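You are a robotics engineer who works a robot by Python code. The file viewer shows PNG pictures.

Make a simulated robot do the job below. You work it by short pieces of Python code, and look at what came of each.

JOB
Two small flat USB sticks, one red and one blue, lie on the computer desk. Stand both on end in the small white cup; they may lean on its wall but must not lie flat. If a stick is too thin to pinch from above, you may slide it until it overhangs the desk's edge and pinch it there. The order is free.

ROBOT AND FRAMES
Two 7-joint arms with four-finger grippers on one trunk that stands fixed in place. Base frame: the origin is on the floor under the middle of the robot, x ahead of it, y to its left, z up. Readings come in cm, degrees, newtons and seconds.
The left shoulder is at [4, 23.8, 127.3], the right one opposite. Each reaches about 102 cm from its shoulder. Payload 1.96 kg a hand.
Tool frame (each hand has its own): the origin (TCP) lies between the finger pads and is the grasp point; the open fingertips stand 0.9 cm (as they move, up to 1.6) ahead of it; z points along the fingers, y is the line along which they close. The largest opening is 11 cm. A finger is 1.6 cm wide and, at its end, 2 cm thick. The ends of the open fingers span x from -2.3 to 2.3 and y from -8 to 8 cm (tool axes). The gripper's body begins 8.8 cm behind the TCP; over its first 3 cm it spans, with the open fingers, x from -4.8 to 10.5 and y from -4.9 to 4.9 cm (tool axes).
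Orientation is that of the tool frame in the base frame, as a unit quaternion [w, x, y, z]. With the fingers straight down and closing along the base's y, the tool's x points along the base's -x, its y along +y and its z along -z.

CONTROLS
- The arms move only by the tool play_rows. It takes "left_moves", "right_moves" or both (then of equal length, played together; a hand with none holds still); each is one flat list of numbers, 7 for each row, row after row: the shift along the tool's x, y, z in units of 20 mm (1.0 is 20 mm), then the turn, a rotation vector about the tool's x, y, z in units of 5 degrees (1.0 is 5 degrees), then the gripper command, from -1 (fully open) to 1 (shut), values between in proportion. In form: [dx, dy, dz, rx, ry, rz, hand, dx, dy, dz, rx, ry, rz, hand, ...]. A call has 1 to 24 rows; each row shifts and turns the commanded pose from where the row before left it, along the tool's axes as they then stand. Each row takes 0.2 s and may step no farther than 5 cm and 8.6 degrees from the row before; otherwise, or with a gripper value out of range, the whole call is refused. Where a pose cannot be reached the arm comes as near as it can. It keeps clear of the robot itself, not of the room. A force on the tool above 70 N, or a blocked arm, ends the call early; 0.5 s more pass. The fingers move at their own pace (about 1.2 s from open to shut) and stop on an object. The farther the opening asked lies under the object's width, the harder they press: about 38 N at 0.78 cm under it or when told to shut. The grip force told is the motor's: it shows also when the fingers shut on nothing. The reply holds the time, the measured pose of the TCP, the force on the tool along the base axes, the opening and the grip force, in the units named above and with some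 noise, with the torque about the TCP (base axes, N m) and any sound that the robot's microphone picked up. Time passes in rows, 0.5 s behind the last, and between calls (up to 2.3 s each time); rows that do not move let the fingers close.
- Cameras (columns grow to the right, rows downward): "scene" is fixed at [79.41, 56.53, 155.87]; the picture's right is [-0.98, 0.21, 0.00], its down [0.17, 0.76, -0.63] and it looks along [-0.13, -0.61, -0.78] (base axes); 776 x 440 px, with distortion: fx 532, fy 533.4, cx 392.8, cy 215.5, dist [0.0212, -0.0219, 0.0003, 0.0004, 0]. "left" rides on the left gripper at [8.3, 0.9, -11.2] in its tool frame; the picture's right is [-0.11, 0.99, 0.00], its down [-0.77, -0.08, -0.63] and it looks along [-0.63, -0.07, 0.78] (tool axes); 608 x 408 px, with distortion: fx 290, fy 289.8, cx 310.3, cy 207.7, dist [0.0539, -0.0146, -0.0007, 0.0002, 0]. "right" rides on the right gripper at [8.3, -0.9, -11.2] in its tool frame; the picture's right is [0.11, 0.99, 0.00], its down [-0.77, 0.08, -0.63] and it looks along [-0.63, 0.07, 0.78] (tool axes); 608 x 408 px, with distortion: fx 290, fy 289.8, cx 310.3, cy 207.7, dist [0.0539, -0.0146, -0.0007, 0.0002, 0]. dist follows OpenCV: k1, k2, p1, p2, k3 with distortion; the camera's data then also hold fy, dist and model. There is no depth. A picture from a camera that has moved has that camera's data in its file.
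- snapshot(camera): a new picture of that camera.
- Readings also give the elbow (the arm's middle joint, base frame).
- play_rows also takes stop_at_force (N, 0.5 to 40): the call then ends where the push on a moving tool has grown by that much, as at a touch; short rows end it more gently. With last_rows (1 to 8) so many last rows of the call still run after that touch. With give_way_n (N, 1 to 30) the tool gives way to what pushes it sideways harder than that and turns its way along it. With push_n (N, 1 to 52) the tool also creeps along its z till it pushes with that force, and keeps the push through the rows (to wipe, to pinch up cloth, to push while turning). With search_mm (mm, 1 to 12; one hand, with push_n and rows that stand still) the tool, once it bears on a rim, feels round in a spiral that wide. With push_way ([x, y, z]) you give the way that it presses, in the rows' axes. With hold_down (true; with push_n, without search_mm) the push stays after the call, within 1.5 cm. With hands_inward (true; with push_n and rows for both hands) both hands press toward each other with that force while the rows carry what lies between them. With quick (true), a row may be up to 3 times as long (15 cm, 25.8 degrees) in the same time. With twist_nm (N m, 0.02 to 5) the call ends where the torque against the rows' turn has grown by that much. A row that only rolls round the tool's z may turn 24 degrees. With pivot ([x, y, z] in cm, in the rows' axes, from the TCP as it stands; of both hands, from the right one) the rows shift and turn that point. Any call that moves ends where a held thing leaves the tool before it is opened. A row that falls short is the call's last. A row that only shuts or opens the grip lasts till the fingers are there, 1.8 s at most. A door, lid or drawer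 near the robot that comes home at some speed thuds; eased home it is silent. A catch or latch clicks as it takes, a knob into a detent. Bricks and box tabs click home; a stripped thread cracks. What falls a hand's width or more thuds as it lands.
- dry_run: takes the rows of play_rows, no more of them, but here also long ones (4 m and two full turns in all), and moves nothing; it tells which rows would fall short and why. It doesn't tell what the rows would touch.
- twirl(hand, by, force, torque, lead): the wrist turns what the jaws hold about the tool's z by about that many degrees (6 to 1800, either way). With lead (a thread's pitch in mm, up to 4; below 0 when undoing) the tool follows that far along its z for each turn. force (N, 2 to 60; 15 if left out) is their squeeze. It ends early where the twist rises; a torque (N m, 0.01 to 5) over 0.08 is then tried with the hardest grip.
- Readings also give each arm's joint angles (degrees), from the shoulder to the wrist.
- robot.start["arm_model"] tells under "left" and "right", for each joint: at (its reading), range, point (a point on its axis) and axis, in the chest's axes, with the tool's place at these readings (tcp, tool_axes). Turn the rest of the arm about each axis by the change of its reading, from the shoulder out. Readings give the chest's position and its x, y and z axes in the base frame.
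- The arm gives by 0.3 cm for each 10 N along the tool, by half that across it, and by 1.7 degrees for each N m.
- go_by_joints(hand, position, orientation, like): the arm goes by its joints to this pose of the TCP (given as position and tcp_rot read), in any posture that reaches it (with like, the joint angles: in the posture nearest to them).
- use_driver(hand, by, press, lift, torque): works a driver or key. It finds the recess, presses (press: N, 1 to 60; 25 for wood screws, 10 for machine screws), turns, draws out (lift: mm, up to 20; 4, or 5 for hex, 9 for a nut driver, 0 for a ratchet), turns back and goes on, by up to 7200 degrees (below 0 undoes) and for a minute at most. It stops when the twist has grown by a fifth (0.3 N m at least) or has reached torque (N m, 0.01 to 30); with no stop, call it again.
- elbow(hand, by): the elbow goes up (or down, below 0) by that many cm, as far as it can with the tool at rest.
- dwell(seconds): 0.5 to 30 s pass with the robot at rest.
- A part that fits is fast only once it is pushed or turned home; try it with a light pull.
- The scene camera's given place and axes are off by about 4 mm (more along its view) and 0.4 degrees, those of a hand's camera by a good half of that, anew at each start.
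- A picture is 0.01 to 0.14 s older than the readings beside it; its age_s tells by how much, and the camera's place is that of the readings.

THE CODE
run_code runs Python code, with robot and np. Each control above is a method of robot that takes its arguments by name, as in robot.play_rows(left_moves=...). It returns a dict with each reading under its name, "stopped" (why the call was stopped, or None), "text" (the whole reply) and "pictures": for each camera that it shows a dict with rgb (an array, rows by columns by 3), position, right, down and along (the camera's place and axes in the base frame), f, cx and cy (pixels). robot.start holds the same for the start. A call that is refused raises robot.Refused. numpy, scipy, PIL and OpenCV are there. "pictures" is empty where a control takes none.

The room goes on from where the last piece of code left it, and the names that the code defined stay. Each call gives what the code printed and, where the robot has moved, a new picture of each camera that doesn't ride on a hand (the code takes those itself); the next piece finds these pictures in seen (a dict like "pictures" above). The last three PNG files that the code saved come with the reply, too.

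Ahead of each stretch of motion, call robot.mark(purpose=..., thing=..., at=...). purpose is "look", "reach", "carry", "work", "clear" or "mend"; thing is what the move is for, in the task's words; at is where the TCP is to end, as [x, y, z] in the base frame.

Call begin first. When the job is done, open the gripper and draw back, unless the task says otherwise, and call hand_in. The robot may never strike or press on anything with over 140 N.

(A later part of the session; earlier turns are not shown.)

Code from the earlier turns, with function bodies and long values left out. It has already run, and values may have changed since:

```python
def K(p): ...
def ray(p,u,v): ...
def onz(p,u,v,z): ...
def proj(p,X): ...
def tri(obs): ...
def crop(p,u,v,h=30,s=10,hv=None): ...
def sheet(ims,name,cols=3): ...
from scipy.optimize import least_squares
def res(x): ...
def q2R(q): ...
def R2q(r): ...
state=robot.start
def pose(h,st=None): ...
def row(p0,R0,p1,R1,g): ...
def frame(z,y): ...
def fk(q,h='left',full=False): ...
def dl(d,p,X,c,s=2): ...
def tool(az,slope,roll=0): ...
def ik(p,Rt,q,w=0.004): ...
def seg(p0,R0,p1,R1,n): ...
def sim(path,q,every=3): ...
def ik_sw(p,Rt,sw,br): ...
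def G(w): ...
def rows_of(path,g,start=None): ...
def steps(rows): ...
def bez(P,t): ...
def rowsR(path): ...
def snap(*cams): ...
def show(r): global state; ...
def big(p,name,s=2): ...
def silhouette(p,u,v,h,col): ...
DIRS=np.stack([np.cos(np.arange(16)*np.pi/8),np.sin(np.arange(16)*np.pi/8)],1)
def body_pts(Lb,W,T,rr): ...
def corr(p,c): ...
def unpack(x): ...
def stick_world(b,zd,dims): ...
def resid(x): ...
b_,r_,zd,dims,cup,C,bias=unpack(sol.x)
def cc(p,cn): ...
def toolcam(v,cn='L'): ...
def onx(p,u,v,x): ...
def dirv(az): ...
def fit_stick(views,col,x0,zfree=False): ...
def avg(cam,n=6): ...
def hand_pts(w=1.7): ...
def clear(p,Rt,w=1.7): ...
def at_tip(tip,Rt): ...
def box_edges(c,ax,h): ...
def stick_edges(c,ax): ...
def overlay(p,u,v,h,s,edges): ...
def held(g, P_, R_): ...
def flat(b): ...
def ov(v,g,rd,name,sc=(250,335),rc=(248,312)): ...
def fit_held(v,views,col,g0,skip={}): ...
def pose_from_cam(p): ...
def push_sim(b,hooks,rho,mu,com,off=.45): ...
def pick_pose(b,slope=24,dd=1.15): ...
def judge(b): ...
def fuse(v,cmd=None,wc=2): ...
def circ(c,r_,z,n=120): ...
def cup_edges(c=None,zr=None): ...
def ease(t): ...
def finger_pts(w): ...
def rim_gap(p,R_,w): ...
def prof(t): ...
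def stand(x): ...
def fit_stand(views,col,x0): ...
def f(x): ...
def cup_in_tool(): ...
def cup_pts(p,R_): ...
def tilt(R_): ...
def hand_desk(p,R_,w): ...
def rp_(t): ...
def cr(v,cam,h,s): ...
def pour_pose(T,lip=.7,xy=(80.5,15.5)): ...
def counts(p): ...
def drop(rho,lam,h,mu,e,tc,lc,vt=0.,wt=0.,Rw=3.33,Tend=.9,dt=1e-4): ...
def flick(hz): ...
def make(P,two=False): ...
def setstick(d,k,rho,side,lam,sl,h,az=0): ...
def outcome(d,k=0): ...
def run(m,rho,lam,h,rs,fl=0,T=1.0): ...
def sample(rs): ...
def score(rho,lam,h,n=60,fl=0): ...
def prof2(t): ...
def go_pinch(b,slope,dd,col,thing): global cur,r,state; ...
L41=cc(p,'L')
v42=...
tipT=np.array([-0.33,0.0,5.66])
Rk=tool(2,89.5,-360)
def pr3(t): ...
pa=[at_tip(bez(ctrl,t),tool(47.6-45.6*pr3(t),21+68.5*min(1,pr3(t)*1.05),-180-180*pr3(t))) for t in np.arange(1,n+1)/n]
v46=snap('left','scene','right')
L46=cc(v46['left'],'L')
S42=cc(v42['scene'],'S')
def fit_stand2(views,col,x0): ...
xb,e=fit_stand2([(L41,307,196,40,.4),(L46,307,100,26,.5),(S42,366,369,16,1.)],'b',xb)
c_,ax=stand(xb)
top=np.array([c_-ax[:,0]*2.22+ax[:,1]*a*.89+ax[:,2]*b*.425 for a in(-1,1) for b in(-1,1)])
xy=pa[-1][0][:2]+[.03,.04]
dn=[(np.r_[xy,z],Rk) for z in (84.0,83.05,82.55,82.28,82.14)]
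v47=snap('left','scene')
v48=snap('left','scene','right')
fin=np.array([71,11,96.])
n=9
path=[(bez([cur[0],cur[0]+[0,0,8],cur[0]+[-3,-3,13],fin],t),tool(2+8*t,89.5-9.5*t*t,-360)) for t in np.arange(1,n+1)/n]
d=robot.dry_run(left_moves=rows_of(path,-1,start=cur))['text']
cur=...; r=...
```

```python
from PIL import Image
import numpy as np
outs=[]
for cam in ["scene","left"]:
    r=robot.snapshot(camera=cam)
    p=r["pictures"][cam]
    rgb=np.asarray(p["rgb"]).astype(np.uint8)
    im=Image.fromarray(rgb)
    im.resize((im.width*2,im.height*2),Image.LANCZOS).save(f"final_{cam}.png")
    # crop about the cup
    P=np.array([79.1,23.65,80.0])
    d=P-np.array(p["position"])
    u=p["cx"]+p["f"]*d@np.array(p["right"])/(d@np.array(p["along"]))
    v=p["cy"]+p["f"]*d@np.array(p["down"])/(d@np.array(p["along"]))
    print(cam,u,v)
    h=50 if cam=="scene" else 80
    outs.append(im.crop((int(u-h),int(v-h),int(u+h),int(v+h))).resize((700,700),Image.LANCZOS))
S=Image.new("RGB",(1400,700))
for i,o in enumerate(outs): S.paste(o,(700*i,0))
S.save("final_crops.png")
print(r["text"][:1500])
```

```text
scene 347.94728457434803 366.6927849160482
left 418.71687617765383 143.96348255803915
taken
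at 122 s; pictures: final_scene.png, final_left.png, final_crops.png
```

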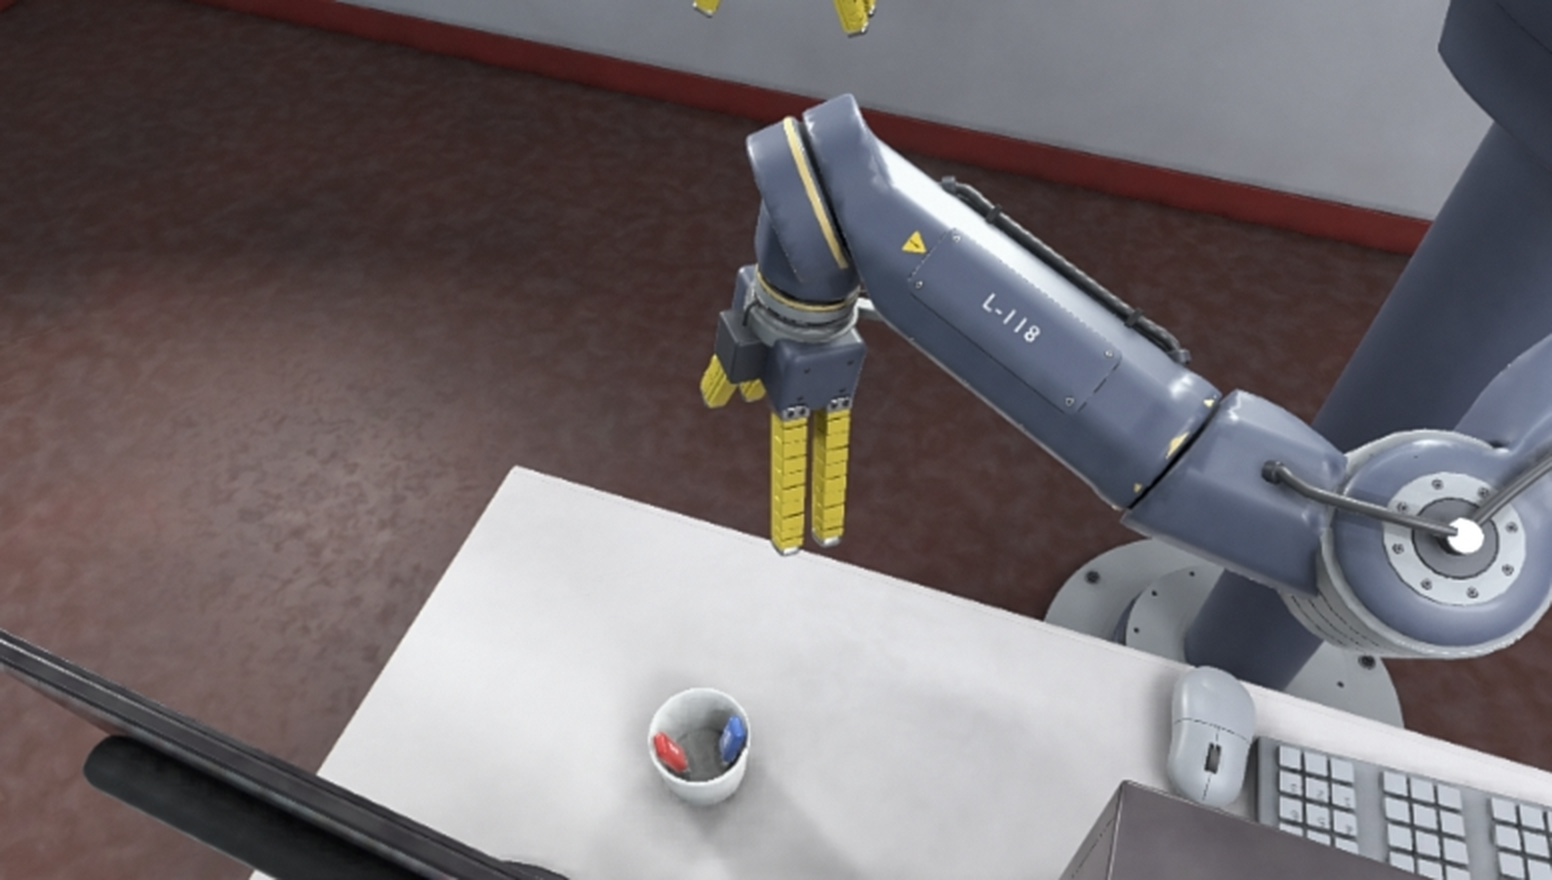

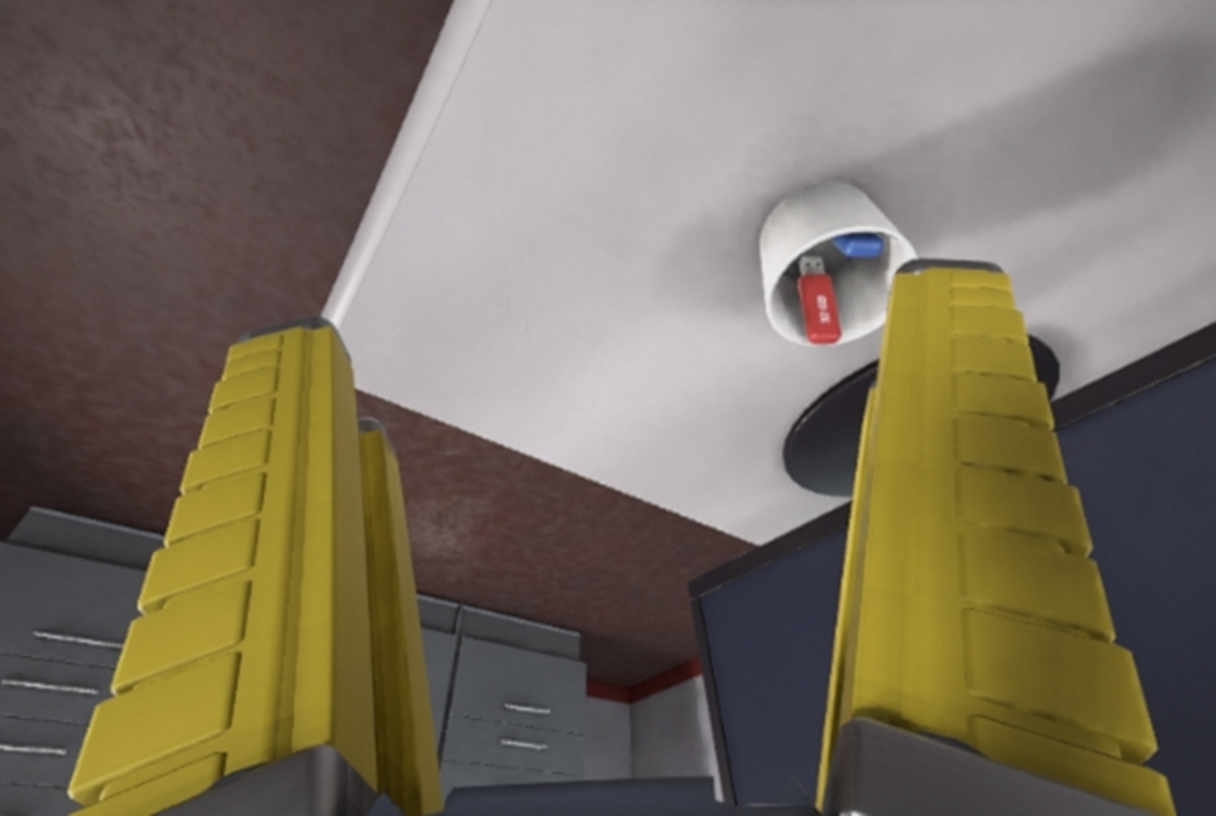

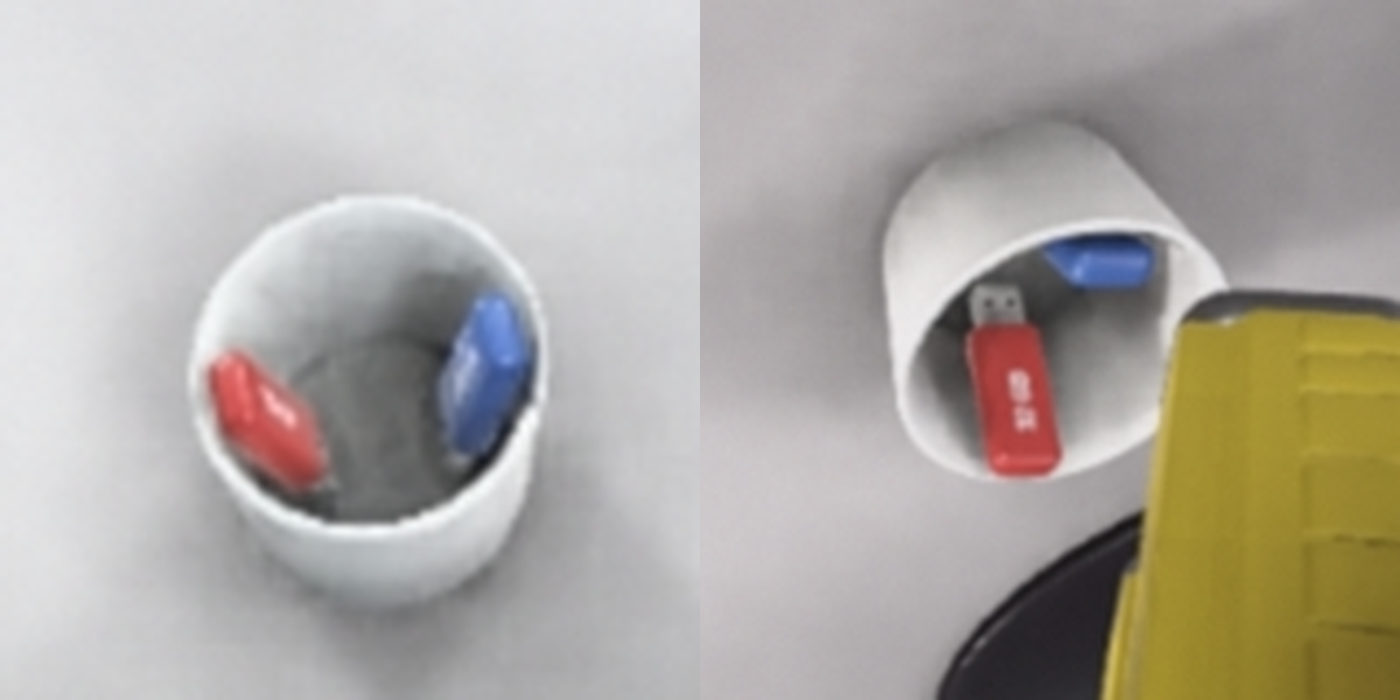

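Request:
hand_in()

```text
Handed in.
```

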